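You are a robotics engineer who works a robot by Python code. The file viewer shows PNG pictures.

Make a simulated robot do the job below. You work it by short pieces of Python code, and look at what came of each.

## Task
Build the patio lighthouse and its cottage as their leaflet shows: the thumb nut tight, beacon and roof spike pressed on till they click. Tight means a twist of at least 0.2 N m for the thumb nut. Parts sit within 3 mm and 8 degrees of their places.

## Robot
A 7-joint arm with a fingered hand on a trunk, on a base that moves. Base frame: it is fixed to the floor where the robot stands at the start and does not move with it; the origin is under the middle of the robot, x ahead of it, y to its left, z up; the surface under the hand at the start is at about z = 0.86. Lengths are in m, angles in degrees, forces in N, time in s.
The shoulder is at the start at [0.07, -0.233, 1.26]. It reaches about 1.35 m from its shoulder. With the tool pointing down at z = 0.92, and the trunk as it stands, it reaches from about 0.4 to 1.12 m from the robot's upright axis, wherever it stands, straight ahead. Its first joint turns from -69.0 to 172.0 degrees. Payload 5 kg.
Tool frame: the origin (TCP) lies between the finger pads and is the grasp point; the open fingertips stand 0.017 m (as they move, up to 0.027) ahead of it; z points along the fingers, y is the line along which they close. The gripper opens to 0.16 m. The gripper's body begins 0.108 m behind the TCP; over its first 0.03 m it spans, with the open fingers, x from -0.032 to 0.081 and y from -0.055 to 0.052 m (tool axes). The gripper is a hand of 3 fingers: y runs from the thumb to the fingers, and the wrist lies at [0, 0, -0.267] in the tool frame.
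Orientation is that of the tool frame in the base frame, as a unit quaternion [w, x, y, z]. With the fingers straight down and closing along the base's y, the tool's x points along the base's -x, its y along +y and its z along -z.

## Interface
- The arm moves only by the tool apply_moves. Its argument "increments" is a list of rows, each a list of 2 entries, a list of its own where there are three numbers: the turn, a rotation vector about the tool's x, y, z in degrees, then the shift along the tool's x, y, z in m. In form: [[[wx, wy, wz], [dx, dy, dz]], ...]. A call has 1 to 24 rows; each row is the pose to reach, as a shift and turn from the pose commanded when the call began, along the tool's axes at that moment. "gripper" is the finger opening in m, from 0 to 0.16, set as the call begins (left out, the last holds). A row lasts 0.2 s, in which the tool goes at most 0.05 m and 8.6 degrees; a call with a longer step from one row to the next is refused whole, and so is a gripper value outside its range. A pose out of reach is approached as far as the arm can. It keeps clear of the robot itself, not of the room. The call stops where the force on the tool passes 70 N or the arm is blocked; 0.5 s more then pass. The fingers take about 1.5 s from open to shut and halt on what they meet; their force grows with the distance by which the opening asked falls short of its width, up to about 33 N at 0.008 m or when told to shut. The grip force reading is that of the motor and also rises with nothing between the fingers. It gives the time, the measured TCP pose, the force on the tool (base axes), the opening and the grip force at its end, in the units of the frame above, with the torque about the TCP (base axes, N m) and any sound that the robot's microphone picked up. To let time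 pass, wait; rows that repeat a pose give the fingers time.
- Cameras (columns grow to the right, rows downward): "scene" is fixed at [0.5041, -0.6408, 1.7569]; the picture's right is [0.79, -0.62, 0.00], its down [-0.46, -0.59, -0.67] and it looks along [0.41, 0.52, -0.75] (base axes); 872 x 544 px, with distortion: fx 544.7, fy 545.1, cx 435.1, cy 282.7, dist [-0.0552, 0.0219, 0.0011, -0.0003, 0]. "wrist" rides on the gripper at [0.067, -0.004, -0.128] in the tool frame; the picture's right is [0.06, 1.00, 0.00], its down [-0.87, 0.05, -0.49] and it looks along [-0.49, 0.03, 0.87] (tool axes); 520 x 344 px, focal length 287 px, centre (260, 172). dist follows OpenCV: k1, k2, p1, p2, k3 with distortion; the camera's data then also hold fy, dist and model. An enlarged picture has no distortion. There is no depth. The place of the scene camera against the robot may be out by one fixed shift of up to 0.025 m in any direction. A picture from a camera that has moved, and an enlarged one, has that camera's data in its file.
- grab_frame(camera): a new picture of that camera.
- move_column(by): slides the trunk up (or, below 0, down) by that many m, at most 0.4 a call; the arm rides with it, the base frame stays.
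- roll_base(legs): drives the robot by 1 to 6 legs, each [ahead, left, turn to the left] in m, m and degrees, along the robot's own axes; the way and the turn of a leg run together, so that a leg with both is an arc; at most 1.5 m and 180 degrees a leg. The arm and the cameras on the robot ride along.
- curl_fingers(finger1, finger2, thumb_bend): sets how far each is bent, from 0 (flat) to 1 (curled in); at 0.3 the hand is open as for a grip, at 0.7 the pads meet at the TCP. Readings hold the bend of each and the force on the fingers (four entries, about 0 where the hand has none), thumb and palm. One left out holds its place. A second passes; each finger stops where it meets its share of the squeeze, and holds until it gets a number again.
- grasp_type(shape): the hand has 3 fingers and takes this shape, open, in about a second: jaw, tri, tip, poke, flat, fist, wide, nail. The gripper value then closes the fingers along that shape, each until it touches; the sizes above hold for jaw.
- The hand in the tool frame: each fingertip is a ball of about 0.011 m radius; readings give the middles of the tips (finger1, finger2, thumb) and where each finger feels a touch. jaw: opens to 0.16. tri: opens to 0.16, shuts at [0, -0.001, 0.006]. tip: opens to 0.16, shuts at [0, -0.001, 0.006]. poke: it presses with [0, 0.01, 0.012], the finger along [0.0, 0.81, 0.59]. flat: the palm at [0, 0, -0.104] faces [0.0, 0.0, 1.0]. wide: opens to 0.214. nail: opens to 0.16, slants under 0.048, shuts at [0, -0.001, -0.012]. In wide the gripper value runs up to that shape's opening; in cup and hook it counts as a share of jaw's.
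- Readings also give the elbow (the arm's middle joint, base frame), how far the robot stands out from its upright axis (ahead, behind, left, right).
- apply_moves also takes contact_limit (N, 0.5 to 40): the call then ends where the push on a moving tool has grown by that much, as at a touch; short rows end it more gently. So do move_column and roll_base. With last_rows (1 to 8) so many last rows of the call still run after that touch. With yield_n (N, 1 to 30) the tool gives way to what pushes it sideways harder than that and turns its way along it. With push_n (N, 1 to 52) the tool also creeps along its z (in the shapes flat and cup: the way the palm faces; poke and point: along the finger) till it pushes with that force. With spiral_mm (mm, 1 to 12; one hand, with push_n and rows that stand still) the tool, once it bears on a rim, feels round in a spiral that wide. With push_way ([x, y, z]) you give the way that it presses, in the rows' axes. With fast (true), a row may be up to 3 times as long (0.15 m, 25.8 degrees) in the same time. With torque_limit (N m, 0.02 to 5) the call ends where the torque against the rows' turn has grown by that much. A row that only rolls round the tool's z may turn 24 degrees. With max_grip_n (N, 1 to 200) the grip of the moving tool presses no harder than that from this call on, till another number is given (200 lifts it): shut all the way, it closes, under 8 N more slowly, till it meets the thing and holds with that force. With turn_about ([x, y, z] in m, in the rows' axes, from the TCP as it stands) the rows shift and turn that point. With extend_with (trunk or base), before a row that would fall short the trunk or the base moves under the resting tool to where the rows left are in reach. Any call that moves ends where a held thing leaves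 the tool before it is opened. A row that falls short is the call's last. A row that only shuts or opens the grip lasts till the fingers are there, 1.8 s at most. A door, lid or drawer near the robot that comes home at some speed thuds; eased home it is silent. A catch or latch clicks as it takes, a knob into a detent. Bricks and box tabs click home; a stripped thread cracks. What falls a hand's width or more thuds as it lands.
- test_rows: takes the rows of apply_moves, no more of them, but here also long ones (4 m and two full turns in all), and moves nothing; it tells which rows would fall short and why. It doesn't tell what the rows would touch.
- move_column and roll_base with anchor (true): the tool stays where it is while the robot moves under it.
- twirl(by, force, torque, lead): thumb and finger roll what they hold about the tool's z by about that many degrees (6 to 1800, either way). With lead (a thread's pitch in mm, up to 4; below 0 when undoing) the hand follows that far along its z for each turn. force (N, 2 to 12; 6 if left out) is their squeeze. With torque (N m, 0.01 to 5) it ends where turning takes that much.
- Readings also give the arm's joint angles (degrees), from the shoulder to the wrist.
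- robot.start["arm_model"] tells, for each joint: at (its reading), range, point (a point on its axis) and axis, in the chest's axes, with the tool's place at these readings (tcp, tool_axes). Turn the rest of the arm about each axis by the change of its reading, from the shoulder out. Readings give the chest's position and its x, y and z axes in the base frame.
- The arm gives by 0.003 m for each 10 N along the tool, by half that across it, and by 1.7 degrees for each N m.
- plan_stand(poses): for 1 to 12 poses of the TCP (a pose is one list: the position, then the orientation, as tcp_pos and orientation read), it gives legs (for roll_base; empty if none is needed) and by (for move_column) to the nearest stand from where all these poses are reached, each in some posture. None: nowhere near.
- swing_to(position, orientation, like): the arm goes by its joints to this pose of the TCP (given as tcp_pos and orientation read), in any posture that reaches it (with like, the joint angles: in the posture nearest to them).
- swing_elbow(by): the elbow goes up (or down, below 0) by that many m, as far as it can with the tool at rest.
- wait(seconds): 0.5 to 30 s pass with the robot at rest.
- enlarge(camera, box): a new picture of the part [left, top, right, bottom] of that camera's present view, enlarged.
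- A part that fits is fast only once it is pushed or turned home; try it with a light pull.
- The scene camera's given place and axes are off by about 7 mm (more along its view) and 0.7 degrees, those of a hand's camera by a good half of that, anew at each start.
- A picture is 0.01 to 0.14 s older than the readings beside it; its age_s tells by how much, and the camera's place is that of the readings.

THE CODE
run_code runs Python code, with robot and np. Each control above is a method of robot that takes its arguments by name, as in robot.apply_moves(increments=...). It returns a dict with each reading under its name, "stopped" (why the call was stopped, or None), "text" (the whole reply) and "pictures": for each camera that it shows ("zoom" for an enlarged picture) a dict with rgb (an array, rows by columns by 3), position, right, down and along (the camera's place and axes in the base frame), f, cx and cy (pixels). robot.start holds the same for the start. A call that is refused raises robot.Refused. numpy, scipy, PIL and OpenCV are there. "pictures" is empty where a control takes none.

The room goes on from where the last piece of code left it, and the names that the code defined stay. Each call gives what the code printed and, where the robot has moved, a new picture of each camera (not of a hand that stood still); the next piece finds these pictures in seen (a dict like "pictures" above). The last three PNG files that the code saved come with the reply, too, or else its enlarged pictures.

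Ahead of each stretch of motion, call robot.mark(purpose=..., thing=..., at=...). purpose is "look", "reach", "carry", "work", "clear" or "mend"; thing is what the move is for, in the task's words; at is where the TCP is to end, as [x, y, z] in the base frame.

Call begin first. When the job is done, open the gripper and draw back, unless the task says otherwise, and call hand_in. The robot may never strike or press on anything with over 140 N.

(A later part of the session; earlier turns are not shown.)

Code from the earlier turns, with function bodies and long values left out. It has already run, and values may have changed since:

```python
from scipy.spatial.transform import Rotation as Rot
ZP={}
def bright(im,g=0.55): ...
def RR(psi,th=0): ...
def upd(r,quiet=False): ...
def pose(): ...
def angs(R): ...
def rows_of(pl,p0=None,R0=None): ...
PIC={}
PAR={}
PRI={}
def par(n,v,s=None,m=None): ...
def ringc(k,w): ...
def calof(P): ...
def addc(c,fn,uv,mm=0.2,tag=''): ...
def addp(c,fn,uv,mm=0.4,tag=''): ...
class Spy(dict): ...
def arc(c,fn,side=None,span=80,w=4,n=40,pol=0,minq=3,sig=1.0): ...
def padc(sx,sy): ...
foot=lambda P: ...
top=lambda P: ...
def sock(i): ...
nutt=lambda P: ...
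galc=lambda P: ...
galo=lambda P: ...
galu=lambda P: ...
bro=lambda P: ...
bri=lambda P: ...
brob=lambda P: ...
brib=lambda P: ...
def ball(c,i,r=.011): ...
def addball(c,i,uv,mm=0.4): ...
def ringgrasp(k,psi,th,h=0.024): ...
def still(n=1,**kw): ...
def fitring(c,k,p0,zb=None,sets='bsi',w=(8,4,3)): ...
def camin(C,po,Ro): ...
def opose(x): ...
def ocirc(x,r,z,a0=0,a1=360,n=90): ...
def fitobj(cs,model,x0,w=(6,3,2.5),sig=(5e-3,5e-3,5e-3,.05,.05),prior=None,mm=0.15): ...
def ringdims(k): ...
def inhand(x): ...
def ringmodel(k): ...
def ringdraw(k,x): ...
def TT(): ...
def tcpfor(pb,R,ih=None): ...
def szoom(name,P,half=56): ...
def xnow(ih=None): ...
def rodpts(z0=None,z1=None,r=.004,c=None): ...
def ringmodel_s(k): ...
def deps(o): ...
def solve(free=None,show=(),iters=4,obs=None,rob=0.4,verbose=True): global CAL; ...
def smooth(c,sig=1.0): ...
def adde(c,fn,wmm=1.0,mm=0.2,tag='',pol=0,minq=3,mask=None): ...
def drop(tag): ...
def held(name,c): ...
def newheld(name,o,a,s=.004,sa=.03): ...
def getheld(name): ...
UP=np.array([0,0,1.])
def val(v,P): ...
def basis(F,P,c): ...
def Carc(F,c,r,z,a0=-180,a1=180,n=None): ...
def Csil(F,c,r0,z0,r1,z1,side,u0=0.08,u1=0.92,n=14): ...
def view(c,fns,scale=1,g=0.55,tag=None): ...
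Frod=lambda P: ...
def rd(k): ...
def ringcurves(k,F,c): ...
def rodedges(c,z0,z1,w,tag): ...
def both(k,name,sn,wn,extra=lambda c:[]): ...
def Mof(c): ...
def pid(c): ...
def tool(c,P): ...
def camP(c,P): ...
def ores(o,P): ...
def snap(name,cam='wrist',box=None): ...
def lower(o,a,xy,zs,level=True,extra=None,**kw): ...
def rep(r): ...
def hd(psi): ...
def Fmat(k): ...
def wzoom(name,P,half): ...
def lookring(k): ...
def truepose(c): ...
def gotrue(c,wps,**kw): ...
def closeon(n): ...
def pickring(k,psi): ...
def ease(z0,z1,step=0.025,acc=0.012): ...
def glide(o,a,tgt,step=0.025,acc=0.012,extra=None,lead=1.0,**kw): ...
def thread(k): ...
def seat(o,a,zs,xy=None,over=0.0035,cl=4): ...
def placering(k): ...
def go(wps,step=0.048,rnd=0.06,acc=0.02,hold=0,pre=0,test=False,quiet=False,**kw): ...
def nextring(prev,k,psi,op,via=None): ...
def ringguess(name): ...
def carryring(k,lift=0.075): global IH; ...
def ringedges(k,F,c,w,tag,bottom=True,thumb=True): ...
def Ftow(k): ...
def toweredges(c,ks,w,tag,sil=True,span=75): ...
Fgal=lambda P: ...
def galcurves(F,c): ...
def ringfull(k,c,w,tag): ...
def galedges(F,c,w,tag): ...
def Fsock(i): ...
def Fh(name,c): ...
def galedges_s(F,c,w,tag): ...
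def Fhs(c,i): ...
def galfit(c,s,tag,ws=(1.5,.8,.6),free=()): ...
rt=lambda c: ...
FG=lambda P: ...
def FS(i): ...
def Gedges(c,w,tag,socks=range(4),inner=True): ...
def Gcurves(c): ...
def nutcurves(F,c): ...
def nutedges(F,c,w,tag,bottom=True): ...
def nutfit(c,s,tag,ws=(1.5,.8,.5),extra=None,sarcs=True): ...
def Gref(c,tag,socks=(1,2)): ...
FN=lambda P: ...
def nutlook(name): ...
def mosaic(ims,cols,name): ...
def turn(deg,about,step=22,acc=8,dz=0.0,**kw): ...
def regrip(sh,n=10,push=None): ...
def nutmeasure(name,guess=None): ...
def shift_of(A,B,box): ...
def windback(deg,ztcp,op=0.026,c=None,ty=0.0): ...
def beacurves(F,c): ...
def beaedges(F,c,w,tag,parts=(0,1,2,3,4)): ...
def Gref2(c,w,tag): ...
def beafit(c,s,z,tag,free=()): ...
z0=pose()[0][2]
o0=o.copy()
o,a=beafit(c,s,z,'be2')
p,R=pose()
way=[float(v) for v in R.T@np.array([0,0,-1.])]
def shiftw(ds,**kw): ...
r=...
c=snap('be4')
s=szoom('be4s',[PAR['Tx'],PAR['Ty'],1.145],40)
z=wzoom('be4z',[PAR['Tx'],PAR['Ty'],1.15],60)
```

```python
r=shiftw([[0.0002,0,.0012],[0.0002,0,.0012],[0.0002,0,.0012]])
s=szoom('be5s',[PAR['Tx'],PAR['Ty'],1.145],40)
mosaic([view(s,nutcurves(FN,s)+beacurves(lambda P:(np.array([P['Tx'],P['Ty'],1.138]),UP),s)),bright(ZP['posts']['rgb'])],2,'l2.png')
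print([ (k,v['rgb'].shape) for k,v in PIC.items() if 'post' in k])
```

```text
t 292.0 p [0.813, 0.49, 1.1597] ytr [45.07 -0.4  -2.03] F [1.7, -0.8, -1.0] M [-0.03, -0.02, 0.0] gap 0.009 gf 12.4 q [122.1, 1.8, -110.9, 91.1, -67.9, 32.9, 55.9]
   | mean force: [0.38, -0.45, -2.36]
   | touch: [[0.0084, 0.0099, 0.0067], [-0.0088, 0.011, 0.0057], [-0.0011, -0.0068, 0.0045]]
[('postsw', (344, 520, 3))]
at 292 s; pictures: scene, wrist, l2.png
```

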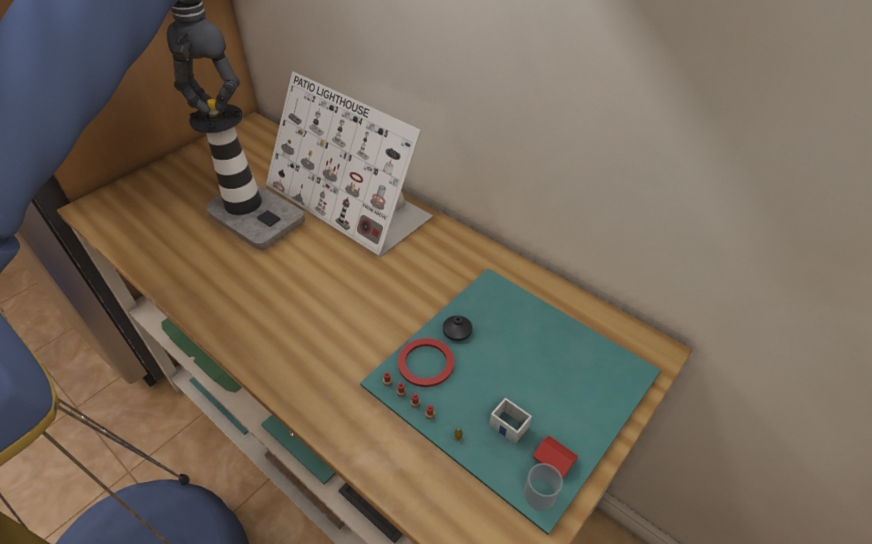

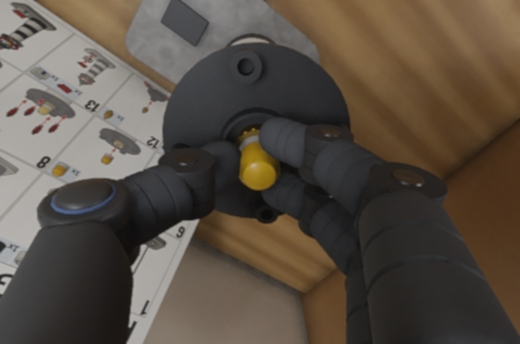

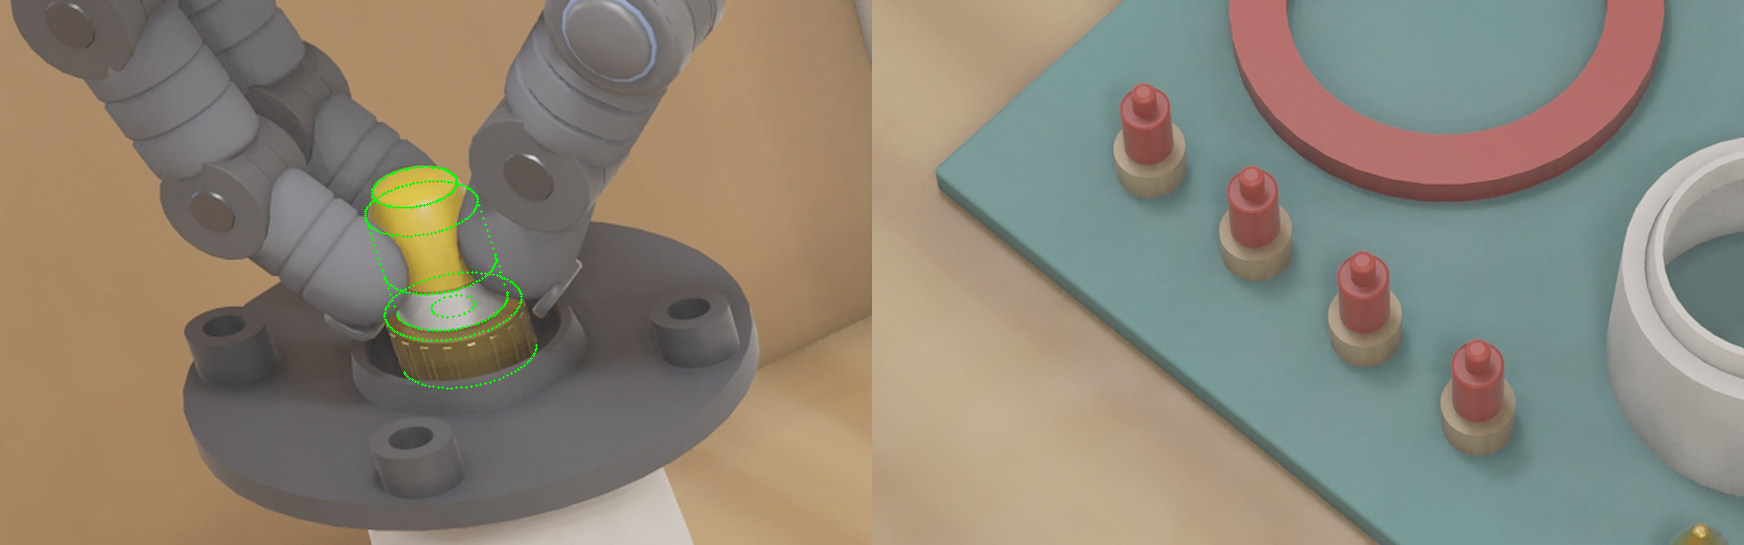

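```python
PO=[(0.7992,-0.1561),(0.8057,-0.1908),(0.812,-0.2255),(0.8188,-0.2604)]
for i,(x,y) in enumerate(PO): par('P%dx'%i,x-.003); par('P%dy'%i,y+.006)
for n,v in dict(por=.006,poh=.0165,pir=.0028,piH=.0229,pgr=.0038,pgl=.008,holh=.0088,holr=.0086).items(): par(n,v,.001)
def FP(i): return lambda P:(np.array([P['P%dx'%i],P['P%dy'%i],P['zm']+P['holh']]),UP)
def postcurves(F,c,holder=False,peg=False):
    L=[Carc(F,c,'por',0,-75,75,n=14),Csil(F,c,'por',0,'por','poh',1,n=8),Csil(F,c,'por',0,'por','poh',-1,n=8),Carc(F,c,'por','poh',-130,130,n=24),Carc(F,c,'pir','piH',100,260,n=10)]
    if holder: L+=[Carc(F,c,'holr',lambda P:-P['holh'],-80,80,n=16),Carc(F,c,'holr',0,70,130,n=8),Carc(F,c,'holr',0,-130,-70,n=8)]
    if peg: L+=[Carc(F,c,'pgr',lambda P:-P['pgl'],-80,80,n=10),Csil(F,c,'pgr',lambda P:-P['pgl'],'pgr',0,1,n=6),Csil(F,c,'pgr',lambda P:-P['pgl'],'pgr',0,-1,n=6)]
    return L
sp=szoom('posts2',[0.806,-0.203,0.885],56)
pw=PIC['postsw']
mosaic([view(sp,sum([postcurves(FP(i),sp,True) for i in range(4)],[])),view(pw,sum([postcurves(FP(i),pw,True) for i in range(4)],[]),1.6)],2,'l1.png')
```

```text
at 292 s; pictures: l1.png
```

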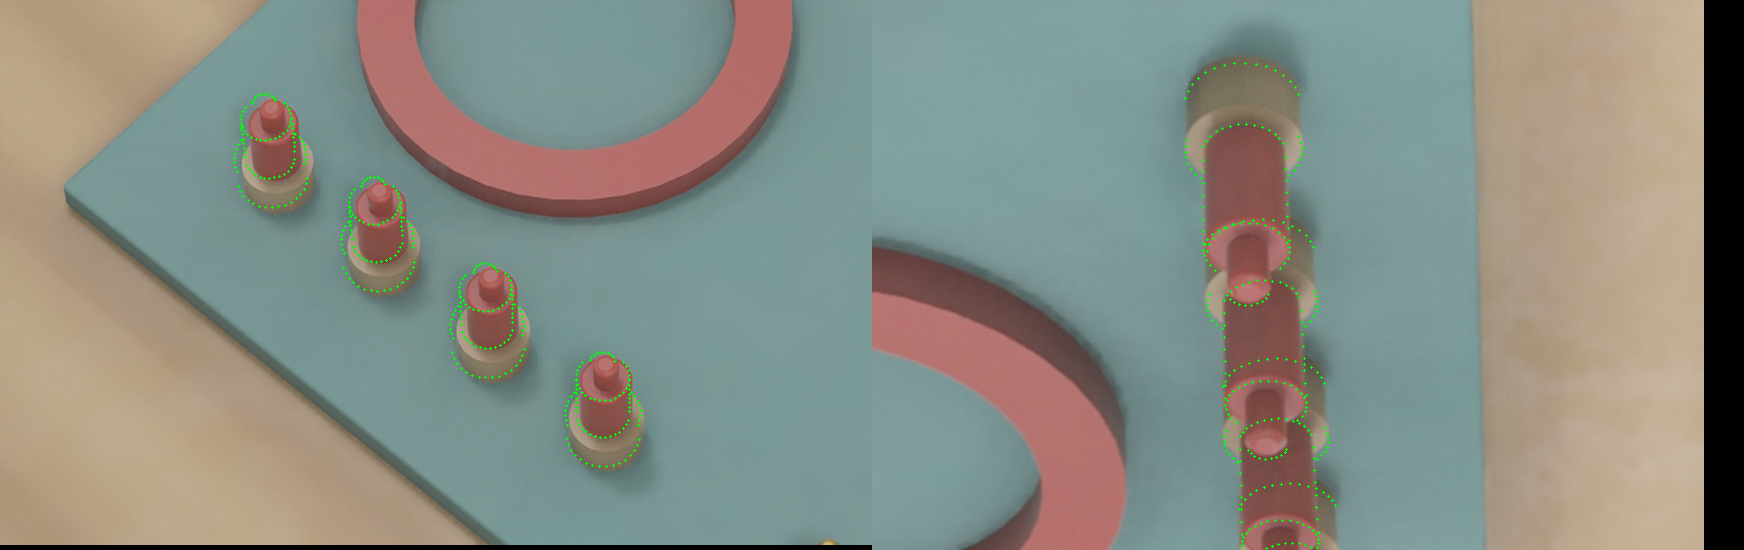

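```python
par('railx',.879);par('raily',-.162);par('railR',.054);par('railr',.040);par('railh',.009,.002)
def railcurves(F,c): return [Carc(F,c,'railR','railh'),Carc(F,c,'railr','railh'),Carc(F,c,'railR',0,-70,70),Carc(F,c,'railr',0,120,240)]
for i in range(4): PAR['P%dx'%i]+=.0006; PAR['P%dy'%i]-=.0013
sr=szoom('rail2',[0.879,-0.162,0.875],56)
for w in (2.5,1.2,.6,.5):
    drop('PO')
    for i in range(4):
        for j,f in enumerate(postcurves(FP(i),sp,True)): adde(sp,f,min(w,1.0),tag='POs%d_%d'%(i,j))
    for j,f in enumerate(postcurves(FP(3),pw,True)[:6]): adde(pw,f,min(w,1.0),tag='POw3_%d'%j)
    for j,f in enumerate(railcurves(Fmat('rail'),sr)): adde(sr,f,w,tag='POr%d'%j)
    solve(free=['P0','P1','P2','P3','por','poh','pi','hol','rail',pid(pw)],show=['P0','P1','P2','P3','po','pi','hol','rail',pid(pw)] if w==.5 else (),verbose=w==.5)
mosaic([view(sp,sum([postcurves(FP(i),sp,True) for i in range(4)],[])),view(pw,sum([postcurves(FP(i),pw,True) for i in range(4)],[]),1.6),view(sr,railcurves(Fmat('rail'),sr)),view(PIC['railw'],railcurves(Fmat('rail'),PIC['railw']),1.6)],2,'l1.png')
```

```text
bad: 
q58_0=-0.0004(0.1) q58_1=-0.0001(0.1) q58_2=0.0002(0.3) q58_3=0.0003(1.0) q58_4=0.0002(1.2) q58_5=0.0007(0.6) P0x=0.7965(0.1) P0y=-0.1527(0.1) P1x=0.8029(0.1) P1y=-0.1870(0.1) P2x=0.8093(0.1) P2y=-0.2214(0.1) P3x=0.8157(0.1) P3y=-0.2558(0.1) por=0.0059(0.0) poh=0.0163(0.2) pir=0.0030(0.2) piH=0.0221(0.3) holh=0.0100(0.2) holr=0.0085(0.0) railx=0.8798(0.1) raily=-0.1626(0.1) railR=0.0539(0.1) railr=0.0398(0.1) railh=0.0079(0.3)
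at 292 s; pictures: l1.png
```

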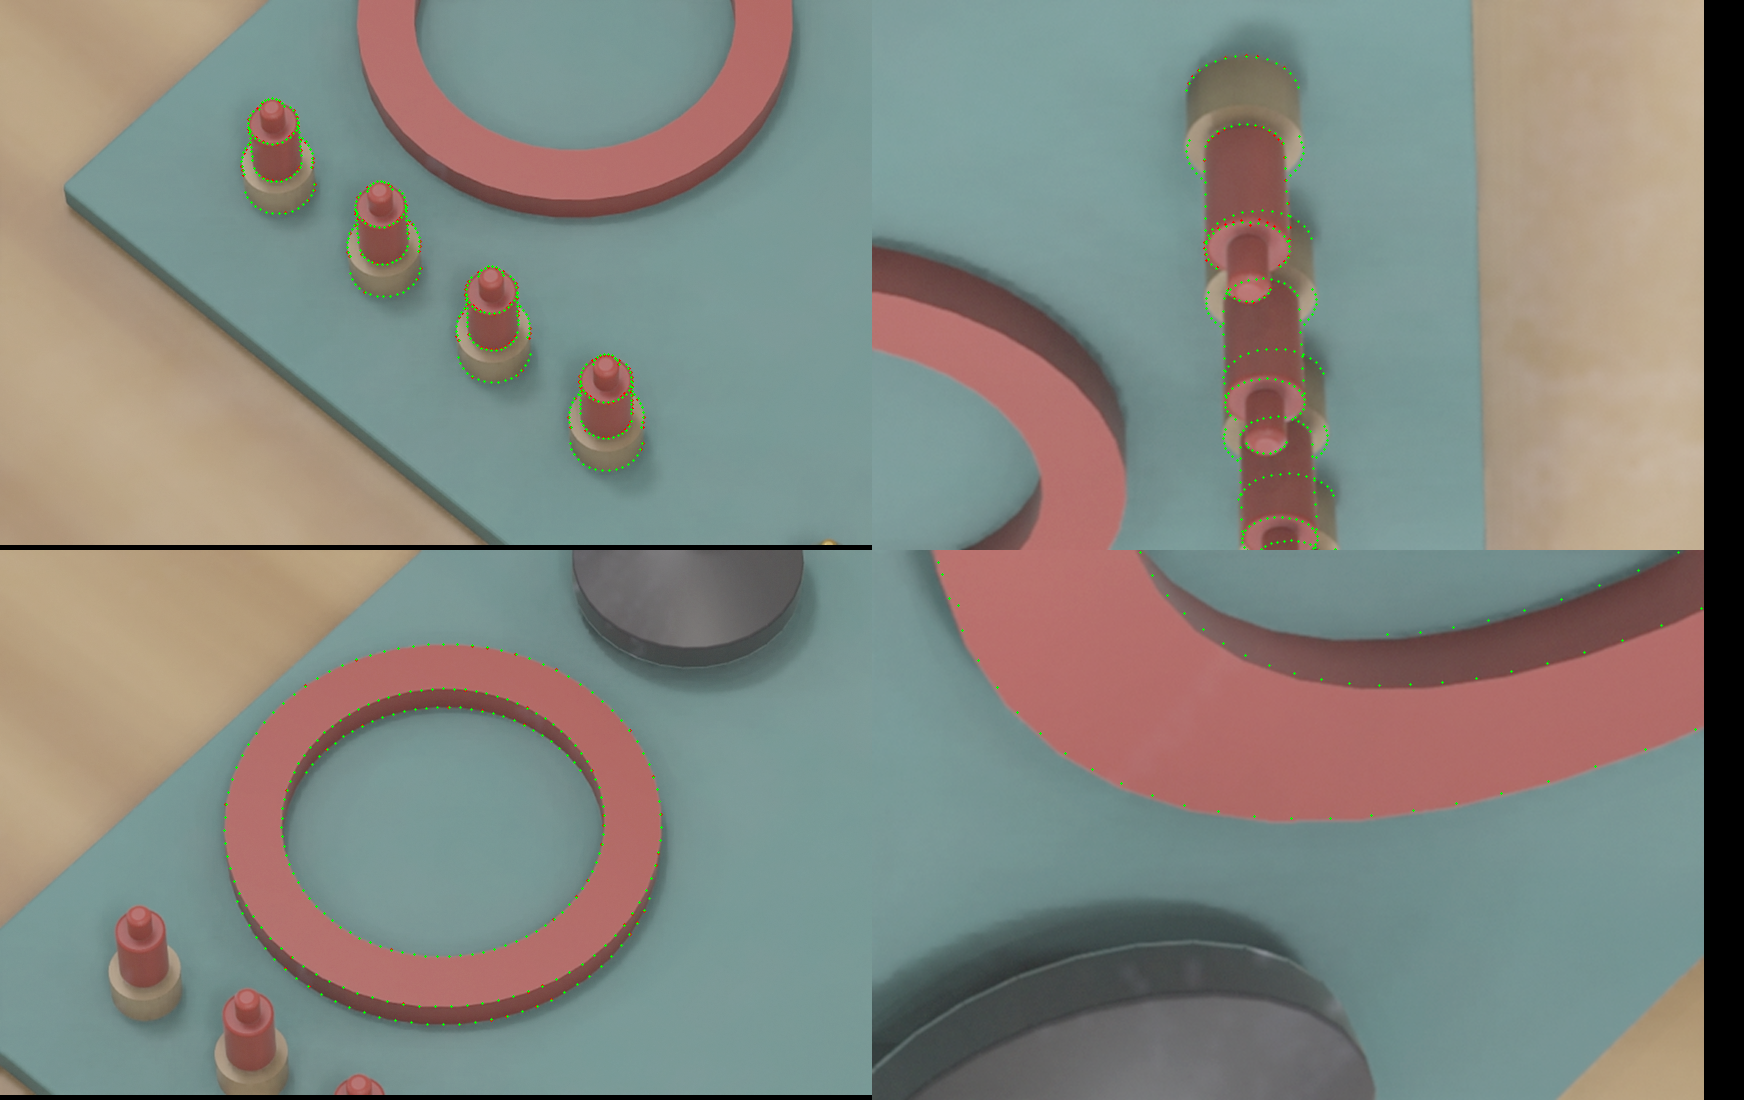

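```python
def fl(p): return [round(float(v),4) for v in p]
def postgrasp(i,psi=45):
    R=RR(psi); return np.array([PAR['P%dx'%i],PAR['P%dy'%i],PAR['zm']+.0215])-R@np.array([.0075,0,.0055]),R
p,R=pose(); g,Rg=postgrasp(0)
robot.mark(purpose='clear',thing='beacon',at=fl(p+[0,0,.045]))
r=go([(p+[0,0,.045],RR(45))],step=.025,acc=.012,pre=2,gripper=0.028)
robot.mark(purpose='reach',thing='red post',at=fl(g))
p,R=pose()
r=go([((0.84,0.30,1.2),None),((0.85,0.0,1.07),None),(g+[0,0,.09],Rg),(g+[0,0,.032],Rg)],step=.0497,acc=.025)
c=snap('p0h'); z=wzoom('p0hz',FP(0)(PAR)[0]+[0,0,.008],60)
s=szoom('be6s',[PAR['Tx'],PAR['Ty'],1.145],40)
mosaic([view(z,postcurves(FP(0),z,True),1.6),view(s,nutcurves(FN,s)+beacurves(lambda P:(np.array([P['Tx'],P['Ty'],1.138]),UP),s)+Gcurves(s))],2,'l1.png')
print(r['fingertips'])
```

```text
t 294.4 p [0.8116, 0.4901, 1.2061] ytr [45.03  0.13 -0.32] F [0.1, 0.1, 0.4] M [0.01, 0.02, 0.0] gap 0.0284 gf 0.1 q [125.4, 1.0, -109.9, 89.8, -70.8, 35.2, 54.5]
t 298.8 p [0.802, -0.1495, 0.9298] ytr [45.18 -0.24  0.27] F [-0.1, -0.7, -0.1] M [0.03, -0.01, 0.02] gap 0.0284 gf 0.1 q [118.0, 65.0, -131.2, 123.0, -71.2, 0.9, 20.0]
[[0.0158, 0.0245, 0.0077], [-0.0157, 0.0248, 0.0056], [0.0001, -0.0267, 0.0047]]
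at 299 s; pictures: scene, wrist, l1.png
```

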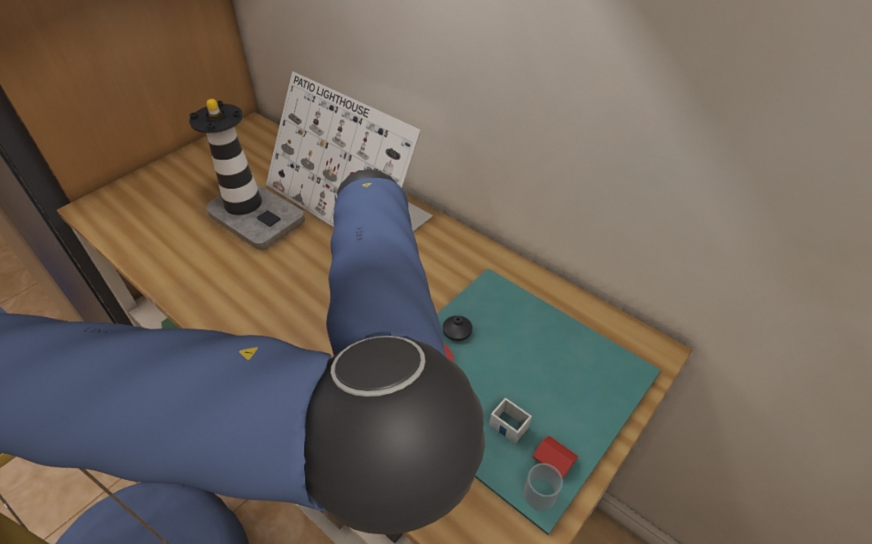

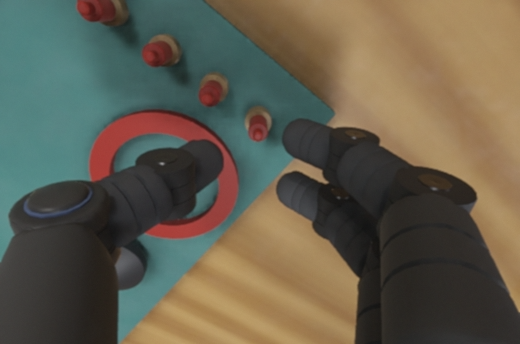

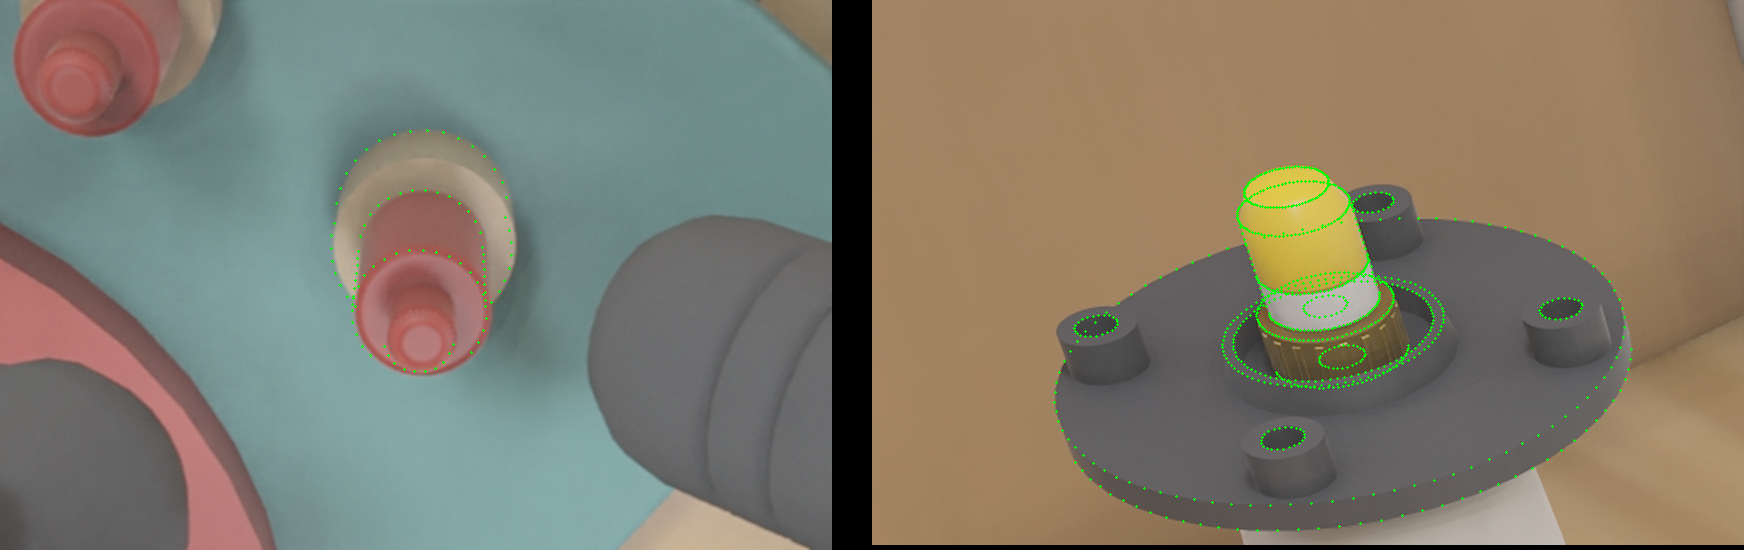

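```python
def posthover(i,c,z,tag,others=()):
    for w in (2.0,1.0,.5):
        drop(tag)
        for j,f in enumerate(postcurves(FP(i),z,True)[:6]): adde(z,f,min(w,1.5),tag=tag+'z%d'%j)
        adde(c,Carc(Fmat('rail'),c,'railR','railh',-20,100),w,tag=tag+'r')
        for k in others: adde(c,Carc(FP(k),c,'holr',lambda P:-P['holh'],-80,80,n=16),w,tag=tag+'o')
        solve(free=[pid(c)],show=[pid(c)] if w==.5 else (),verbose=w==.5)
    print('true tcp',tool(c,PAR)[0],'read',pose()[0])
posthover(0,c,z,'p0h',(1,2,3))
r=gotrue(c,[(g+[0,0,.018],Rg),(g,Rg)],step=.006,acc=.006,rnd=.005,contact_limit=4)
c=snap('p0g'); z=wzoom('p0gz',FP(0)(PAR)[0]+[0,0,.008],70)
posthover(0,c,z,'p0g',(1,2,3))
pt,Rt=tool(c,PAR); print('post in tool',Rt.T@(FP(0)(PAR)[0]+[0,0,.0115]-pt))
mosaic([view(z,postcurves(FP(0),z,True),1.6),view(c,postcurves(FP(0),c,True)+railcurves(Fmat('rail'),c),1.6)],2,'l1.png')
```

```text
bad: p0hr:0.44
q66_0=0.0003(0.1) q66_1=-0.0000(0.1) q66_2=-0.0007(0.3) q66_3=0.0003(1.1) q66_4=-0.0005(1.2) q66_5=0.0009(1.0)
true tcp [ 0.8023 -0.1493  0.9297] read [ 0.802  -0.1495  0.9298]
t 300.7 p [0.8033, -0.1459, 0.8952] ytr [44.56  0.32  0.13] F [0.4, -0.6, -0.7] M [-0.01, 0.02, -0.01] gap 0.0284 gf 0.0 q [112.2, 65.3, -128.2, 122.1, -70.0, -2.1, 19.7]
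bad: 
q67_0=-0.0001(0.1) q67_1=-0.0001(0.1) q67_2=0.0005(0.2) q67_3=-0.0003(1.2) q67_4=-0.0002(1.2) q67_5=0.0003(1.0)
true tcp [ 0.8027 -0.1458  0.8961] read [ 0.8033 -0.1459  0.8952]
post in tool [ 0.0093 -0.0006  0.0057]
at 301 s; pictures: scene, wrist, l1.png
```

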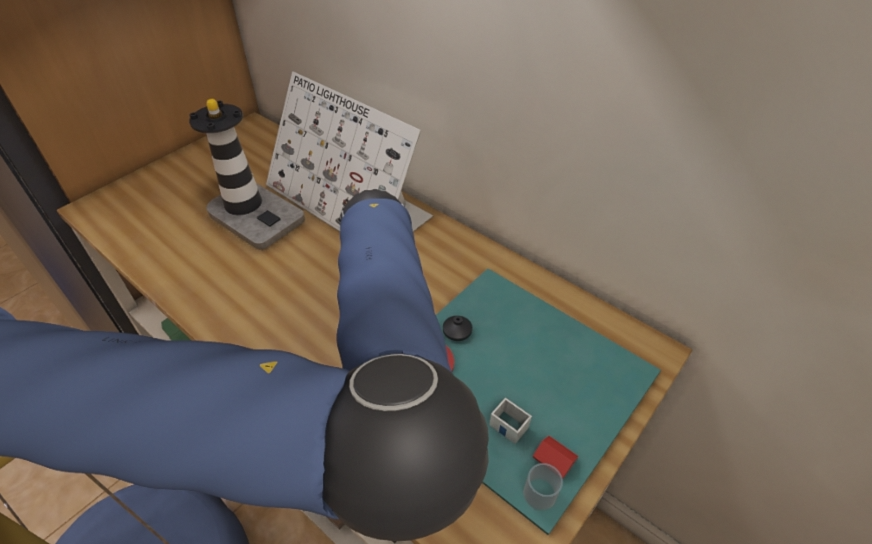

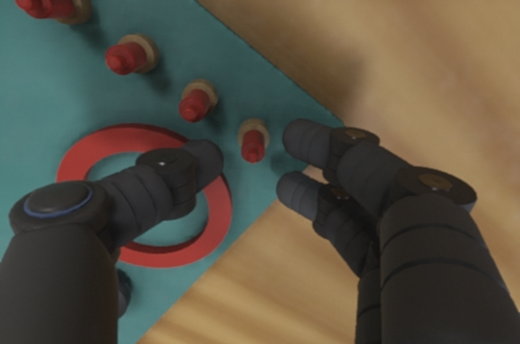

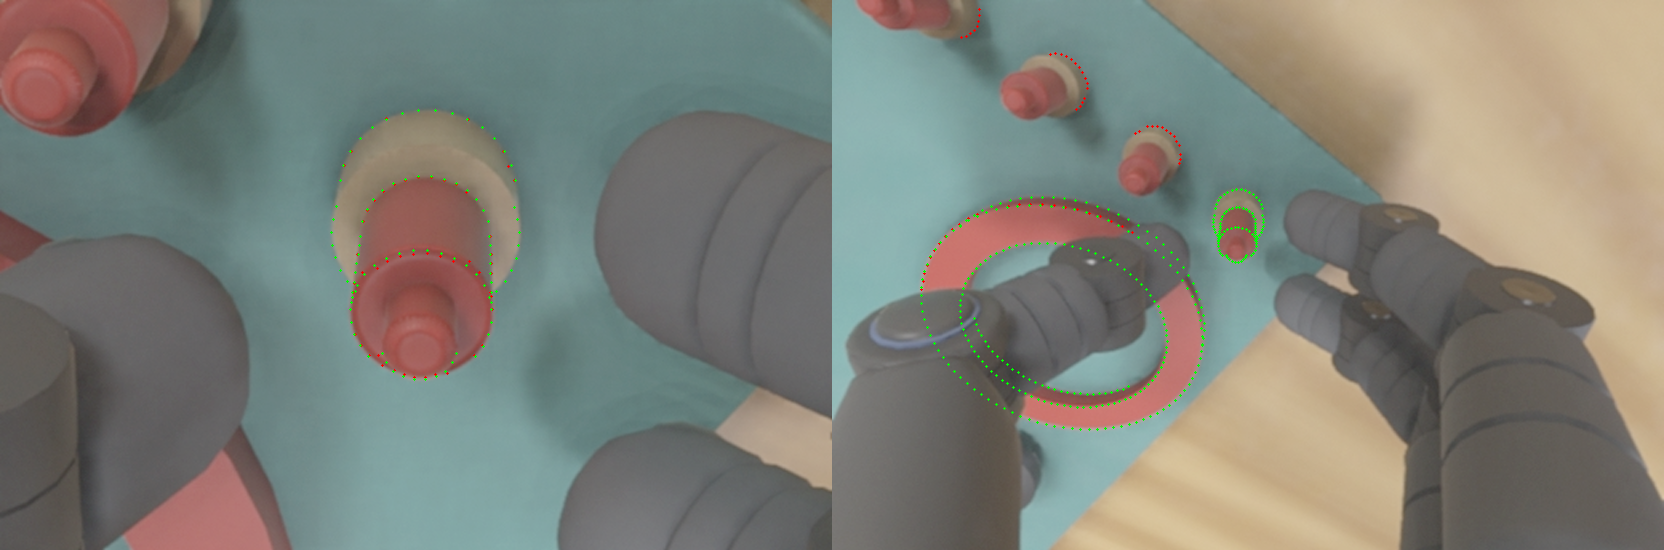

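```python
r=regrip([.002,-.0003,0],8)
c=snap('p0c'); z=wzoom('p0cz',FP(0)(PAR)[0]+[0,0,.008],70)
mosaic([view(z,postcurves(FP(0),z,True),1.6),view(z,[],1.6)],2,'l1.png')
```

```text
t 302.7 p [0.801, -0.147, 0.896] ytr [44.56  0.32  0.13] F [0.1, -0.5, -0.9] M [-0.02, -0.03, 0.01] gap 0.0004 gf 7.7 q [112.3, 65.6, -128.2, 122.3, -70.1, -2.1, 19.7]
   | mean force: [-0.12, 0.05, 0.06]
   | touch: [[0.0107, 0.0065, 0.0062], -, [0.0046, -0.0028, 0.0059]]
[[0.0146, 0.0136, 0.0066], [-0.0152, 0.0048, 0.0041], [0.0001, -0.0122, 0.0043]] [7.3, 0.0, 0.1, 0.1, 7.4, 0.1]
at 303 s; pictures: scene, wrist, l1.png
```

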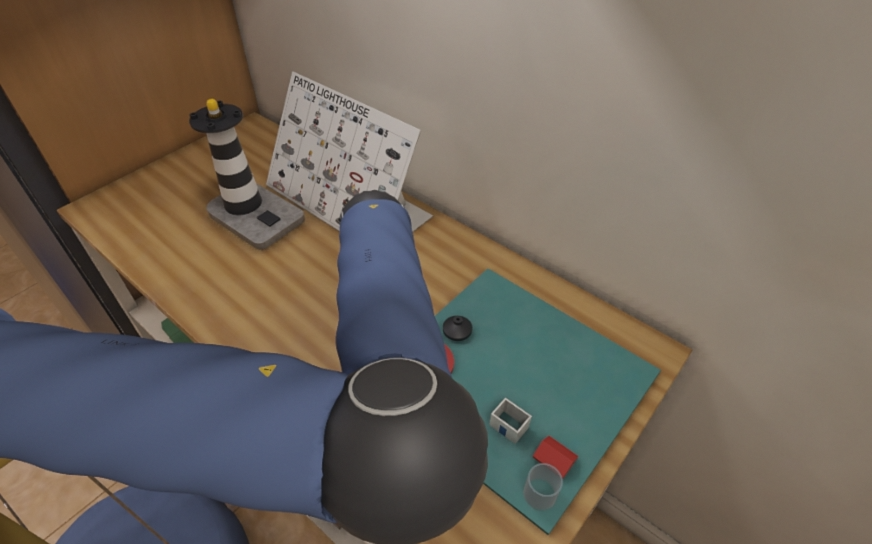

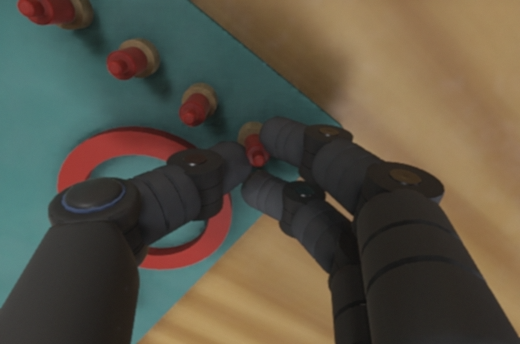

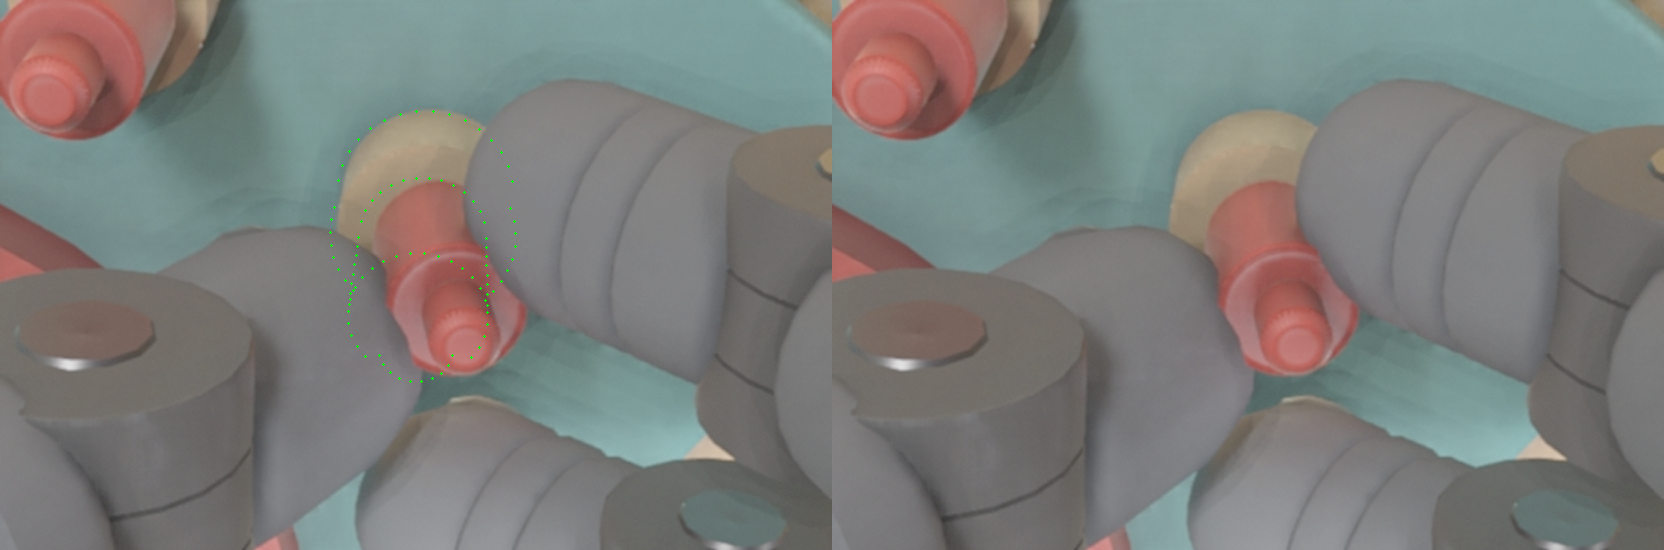

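```python
p,R=pose()
sk=FS(0)(PAR)[0]
robot.mark(purpose='carry',thing='red post',at=fl(sk+[0.005,0.005,.017]))
r=go([(p+[0,0,.014],R,.006),(p+[0,0,.045],R,.02)],step=.02,acc=.008,rnd=.004)
c=snap('p0l'); pt,Rt=tool(c,PAR); z=wzoom('p0lz',pt+Rt@[.0075,.002,.008],60)
newheld('hP0',[.0075,.001,.017],[0,.12,-1],sa=.1)
mosaic([view(z,postcurves(held('hP0',z),z,peg=True),1.6),view(c,postcurves(FP(0),c,True)+postcurves(FP(1),c,True),1.6)],2,'l1.png')
```

```text
t 304.8 p [0.8008, -0.1491, 0.9418] ytr [44.56  0.32  0.13] F [0.5, 0.4, 0.5] M [0.03, 0.01, -0.01] gap 0.0004 gf 8.3 q [115.6, 66.6, -125.8, 123.5, -74.4, 1.2, 20.4]
   | touch: [[0.0108, 0.007, 0.0061], -, [0.0034, -0.0031, 0.0063]]
at 305 s; pictures: scene, wrist, l1.png
```

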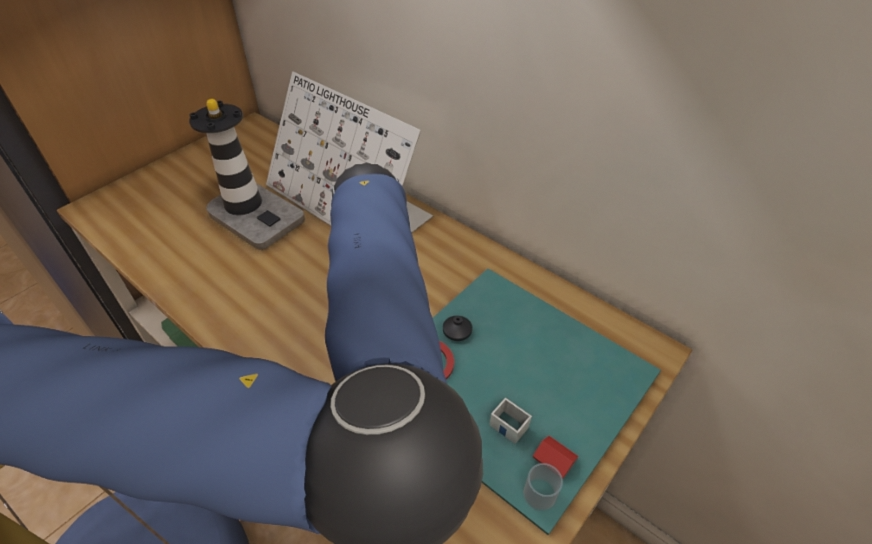

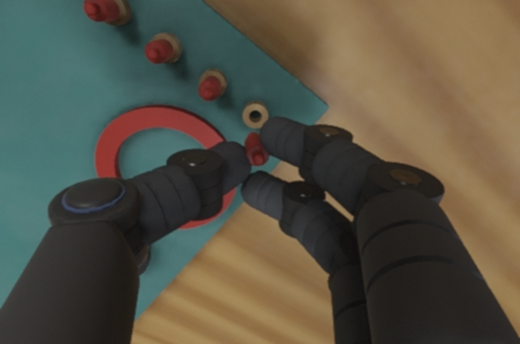

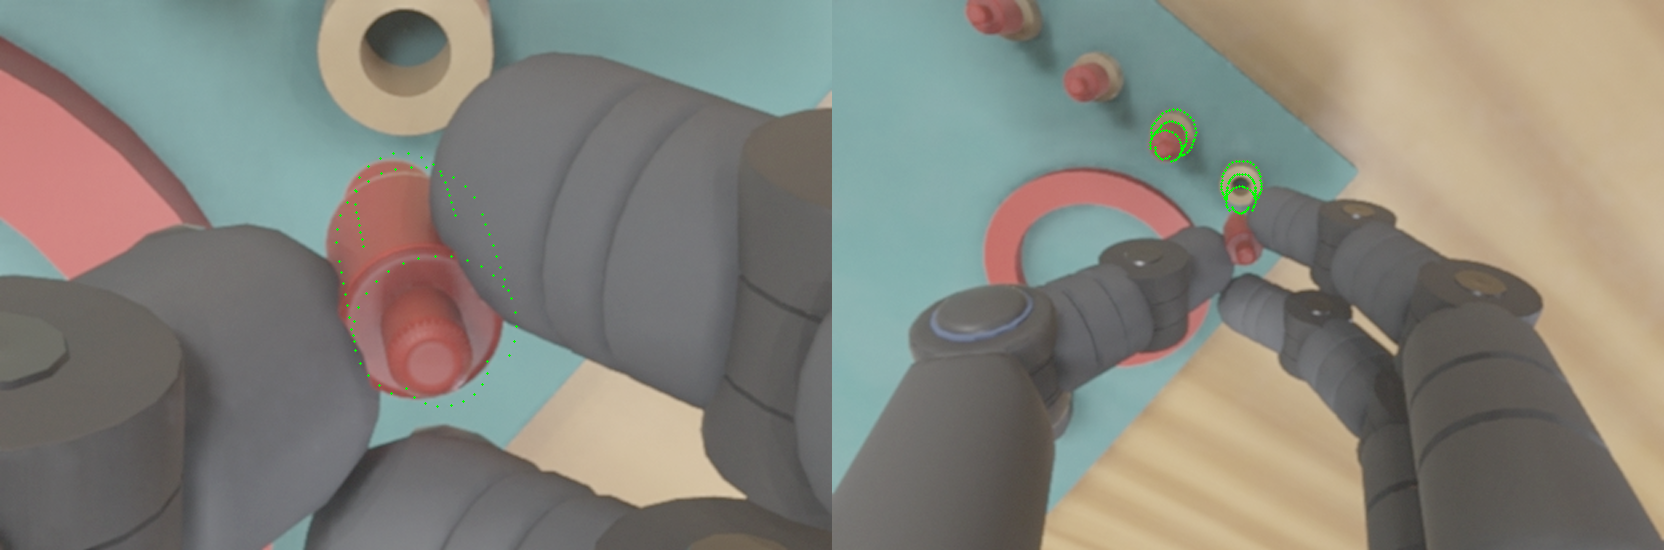

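```python
par('pit',.0019,.0005)
def postW(F,c): return [Carc(F,c,'por',0,-70,15,n=12),Carc(F,c,'por','poh',-70,15,n=12),Carc(F,c,'por','poh',100,215,n=14),Carc(F,c,'pit','piH',n=20),Carc(F,c,'pgr',lambda P:-P['pgl'],-60,40,n=10),Csil(F,c,'por',0,'por','poh',-1,.05,.4,n=5)]
PAR['hP0y']=0.0; PAR['hP0x']=.0078
mosaic([view(z,postW(held('hP0',z),z),2.5)[:,200:1100],view(z,[],2.5)[:,200:1040]],2,'l1.png')
```

```text
at 305 s; pictures: l1.png
```

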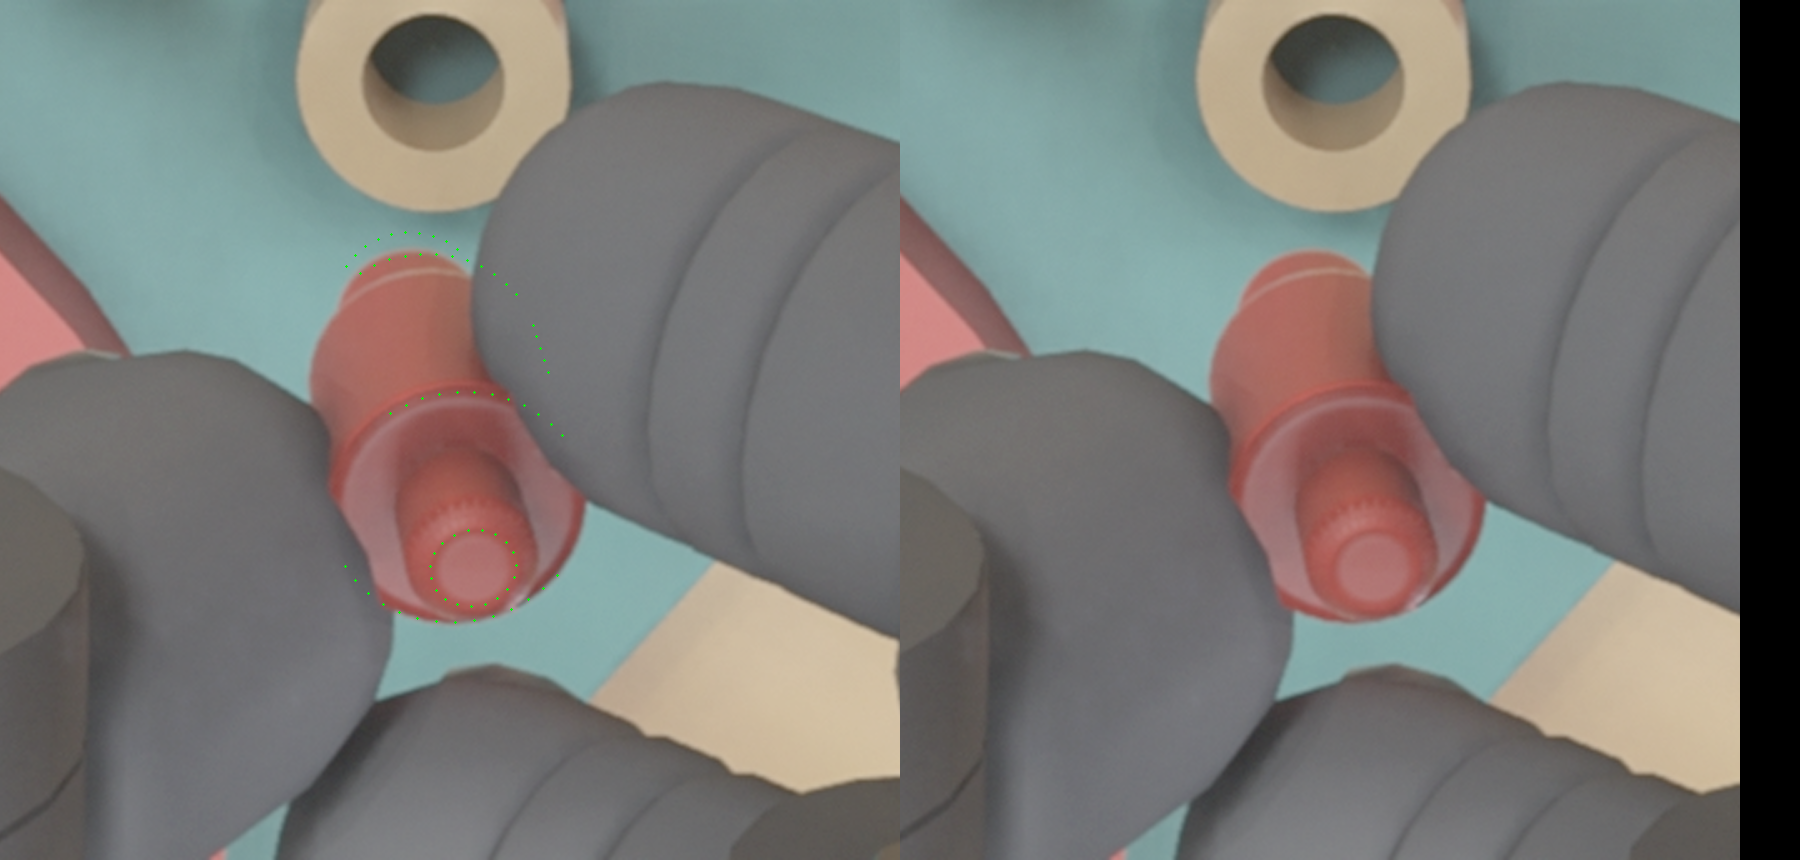

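```python
def postW(F,c): return [Carc(F,c,'por',0,-15,85,n=12),Carc(F,c,'por','poh',150,260,n=14),Carc(F,c,'pit','piH',n=20),Carc(F,c,'pgr',lambda P:-P['pgl'],-30,60,n=10),Csil(F,c,'por',0,'por','poh',1,.03,.25,n=4)]
zg=PIC['p0gz']
for w in (.5,.3):
    drop('p0pin'); adde(zg,Carc(FP(0),zg,'pit','piH',n=20),w,tag='p0pin',minq=1.5); solve(free=['pit','piH'],show=['pi'],verbose=False)
PAR['hP0x']=.0072; PAR['hP0a']=.03
for w in (.8,.5,.3):
    drop('p0l')
    for j,f in enumerate(postW(held('hP0',z),z)): adde(z,f,w if j!=2 else .3,tag='p0l%d'%j,minq=1.5)
    solve(free=['hP0','pg'],show=['hP0','pg'],verbose=w==.3)
mosaic([view(z,postW(held('hP0',z),z),2.5)[:,200:1070],view(zg,postW(FP(0),zg),2.5)[:,200:1070]],2,'l1.png')
```

```text
piH=0.0221(0.1) pit=0.0017(0.2)
piH=0.0222(0.1) pit=0.0018(0.1)
pgr=0.0036(0.4) pgl=0.0074(0.9) hP0x=0.0066(0.9) hP0y=0.0002(0.1) hP0z=0.0191(1.9) hP0a=0.0081(16.7) hP0b=0.1177(12.0)
pgr=0.0036(0.4) pgl=0.0074(0.9) hP0x=0.0067(0.9) hP0y=0.0002(0.1) hP0z=0.0188(1.9) hP0a=0.0097(17.2) hP0b=0.1156(12.1)
bad: 
pgr=0.0038(0.4) pgl=0.0077(0.9) hP0x=0.0062(0.9) hP0y=0.0001(0.1) hP0z=0.0193(2.0) hP0a=0.0231(17.7) hP0b=0.1161(11.9)
at 305 s; pictures: l1.png
```

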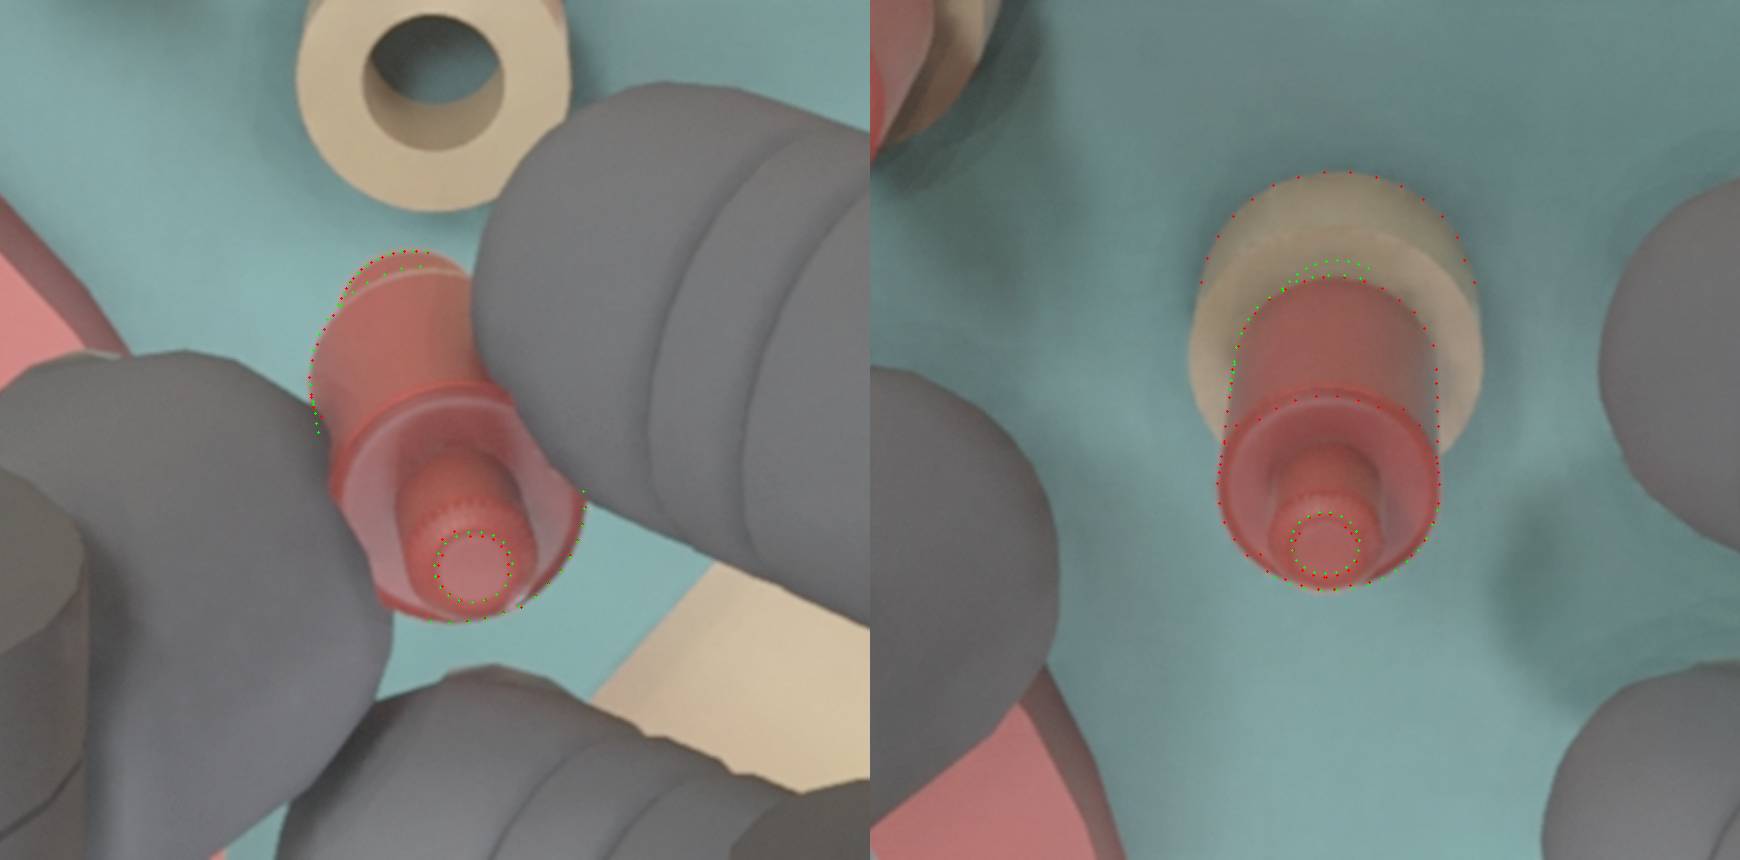

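```python
def levelR(psi,ax,tilt=0):
    R=RR(psi,tilt); v=np.cross(R@ax,UP); v=v/ (np.linalg.norm(v)+1e-12)*np.arcsin(min(1,np.linalg.norm(v))); return Rot.from_rotvec(v).as_matrix()@R
PRI['hP0z']=(.0175,.0007); solve(free=['hP0'],show=['hP0'],verbose=False)
IH=getheld('hP0'); Rp=levelR(45,IH[1]); sk=FS(0)(PAR)[0]
h=tcpfor(sk+[0,0,.008+.006],Rp); print(h,angs(Rp))
r=go([((0.85,0.0,1.08),None),((0.85,0.32,1.215),None),((h[0],h[1],1.215),Rp),(h,Rp,.025)],step=.0497,acc=.022,rnd=.05)
c=snap('p0s'); s=szoom('p0ss',sk+[0,0,.008],36); z=wzoom('p0sz',sk+[0,0,.012],60)
mosaic([view(s,postcurves(held('hP0',s),s,peg=True)+Gcurves(s)),view(z,postW(held('hP0',z),z)+Gcurves(z),1.6)],2,'l1.png')
print(held('hP0',c)(PAR),sk)
```

```text
hP0x=0.0069(0.3) hP0y=0.0002(0.1) hP0z=0.0177(0.7) hP0a=0.0305(9.1) hP0b=0.1103(8.9)
[0.8445 0.5354 1.1661] [44.9  -1.76 -6.33]
t 309.2 p [0.8438, 0.5373, 1.1652] ytr [45.   -1.96 -6.64] F [0.8, -0.3, 0.6] M [0.0, 0.01, -0.03] gap 0.0004 gf 8.4 q [121.0, -2.5, -113.5, 80.1, -66.2, 40.1, 50.9]
   | touch: [[0.0111, 0.0061, 0.0059], -, [0.0039, -0.004, 0.0051]]
(array([0.8365, 0.5332, 1.1479]), array([ 0.0066, -0.0011,  1.    ])) [0.8377 0.5316 1.1348]
at 309 s; pictures: scene, wrist, l1.png
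```

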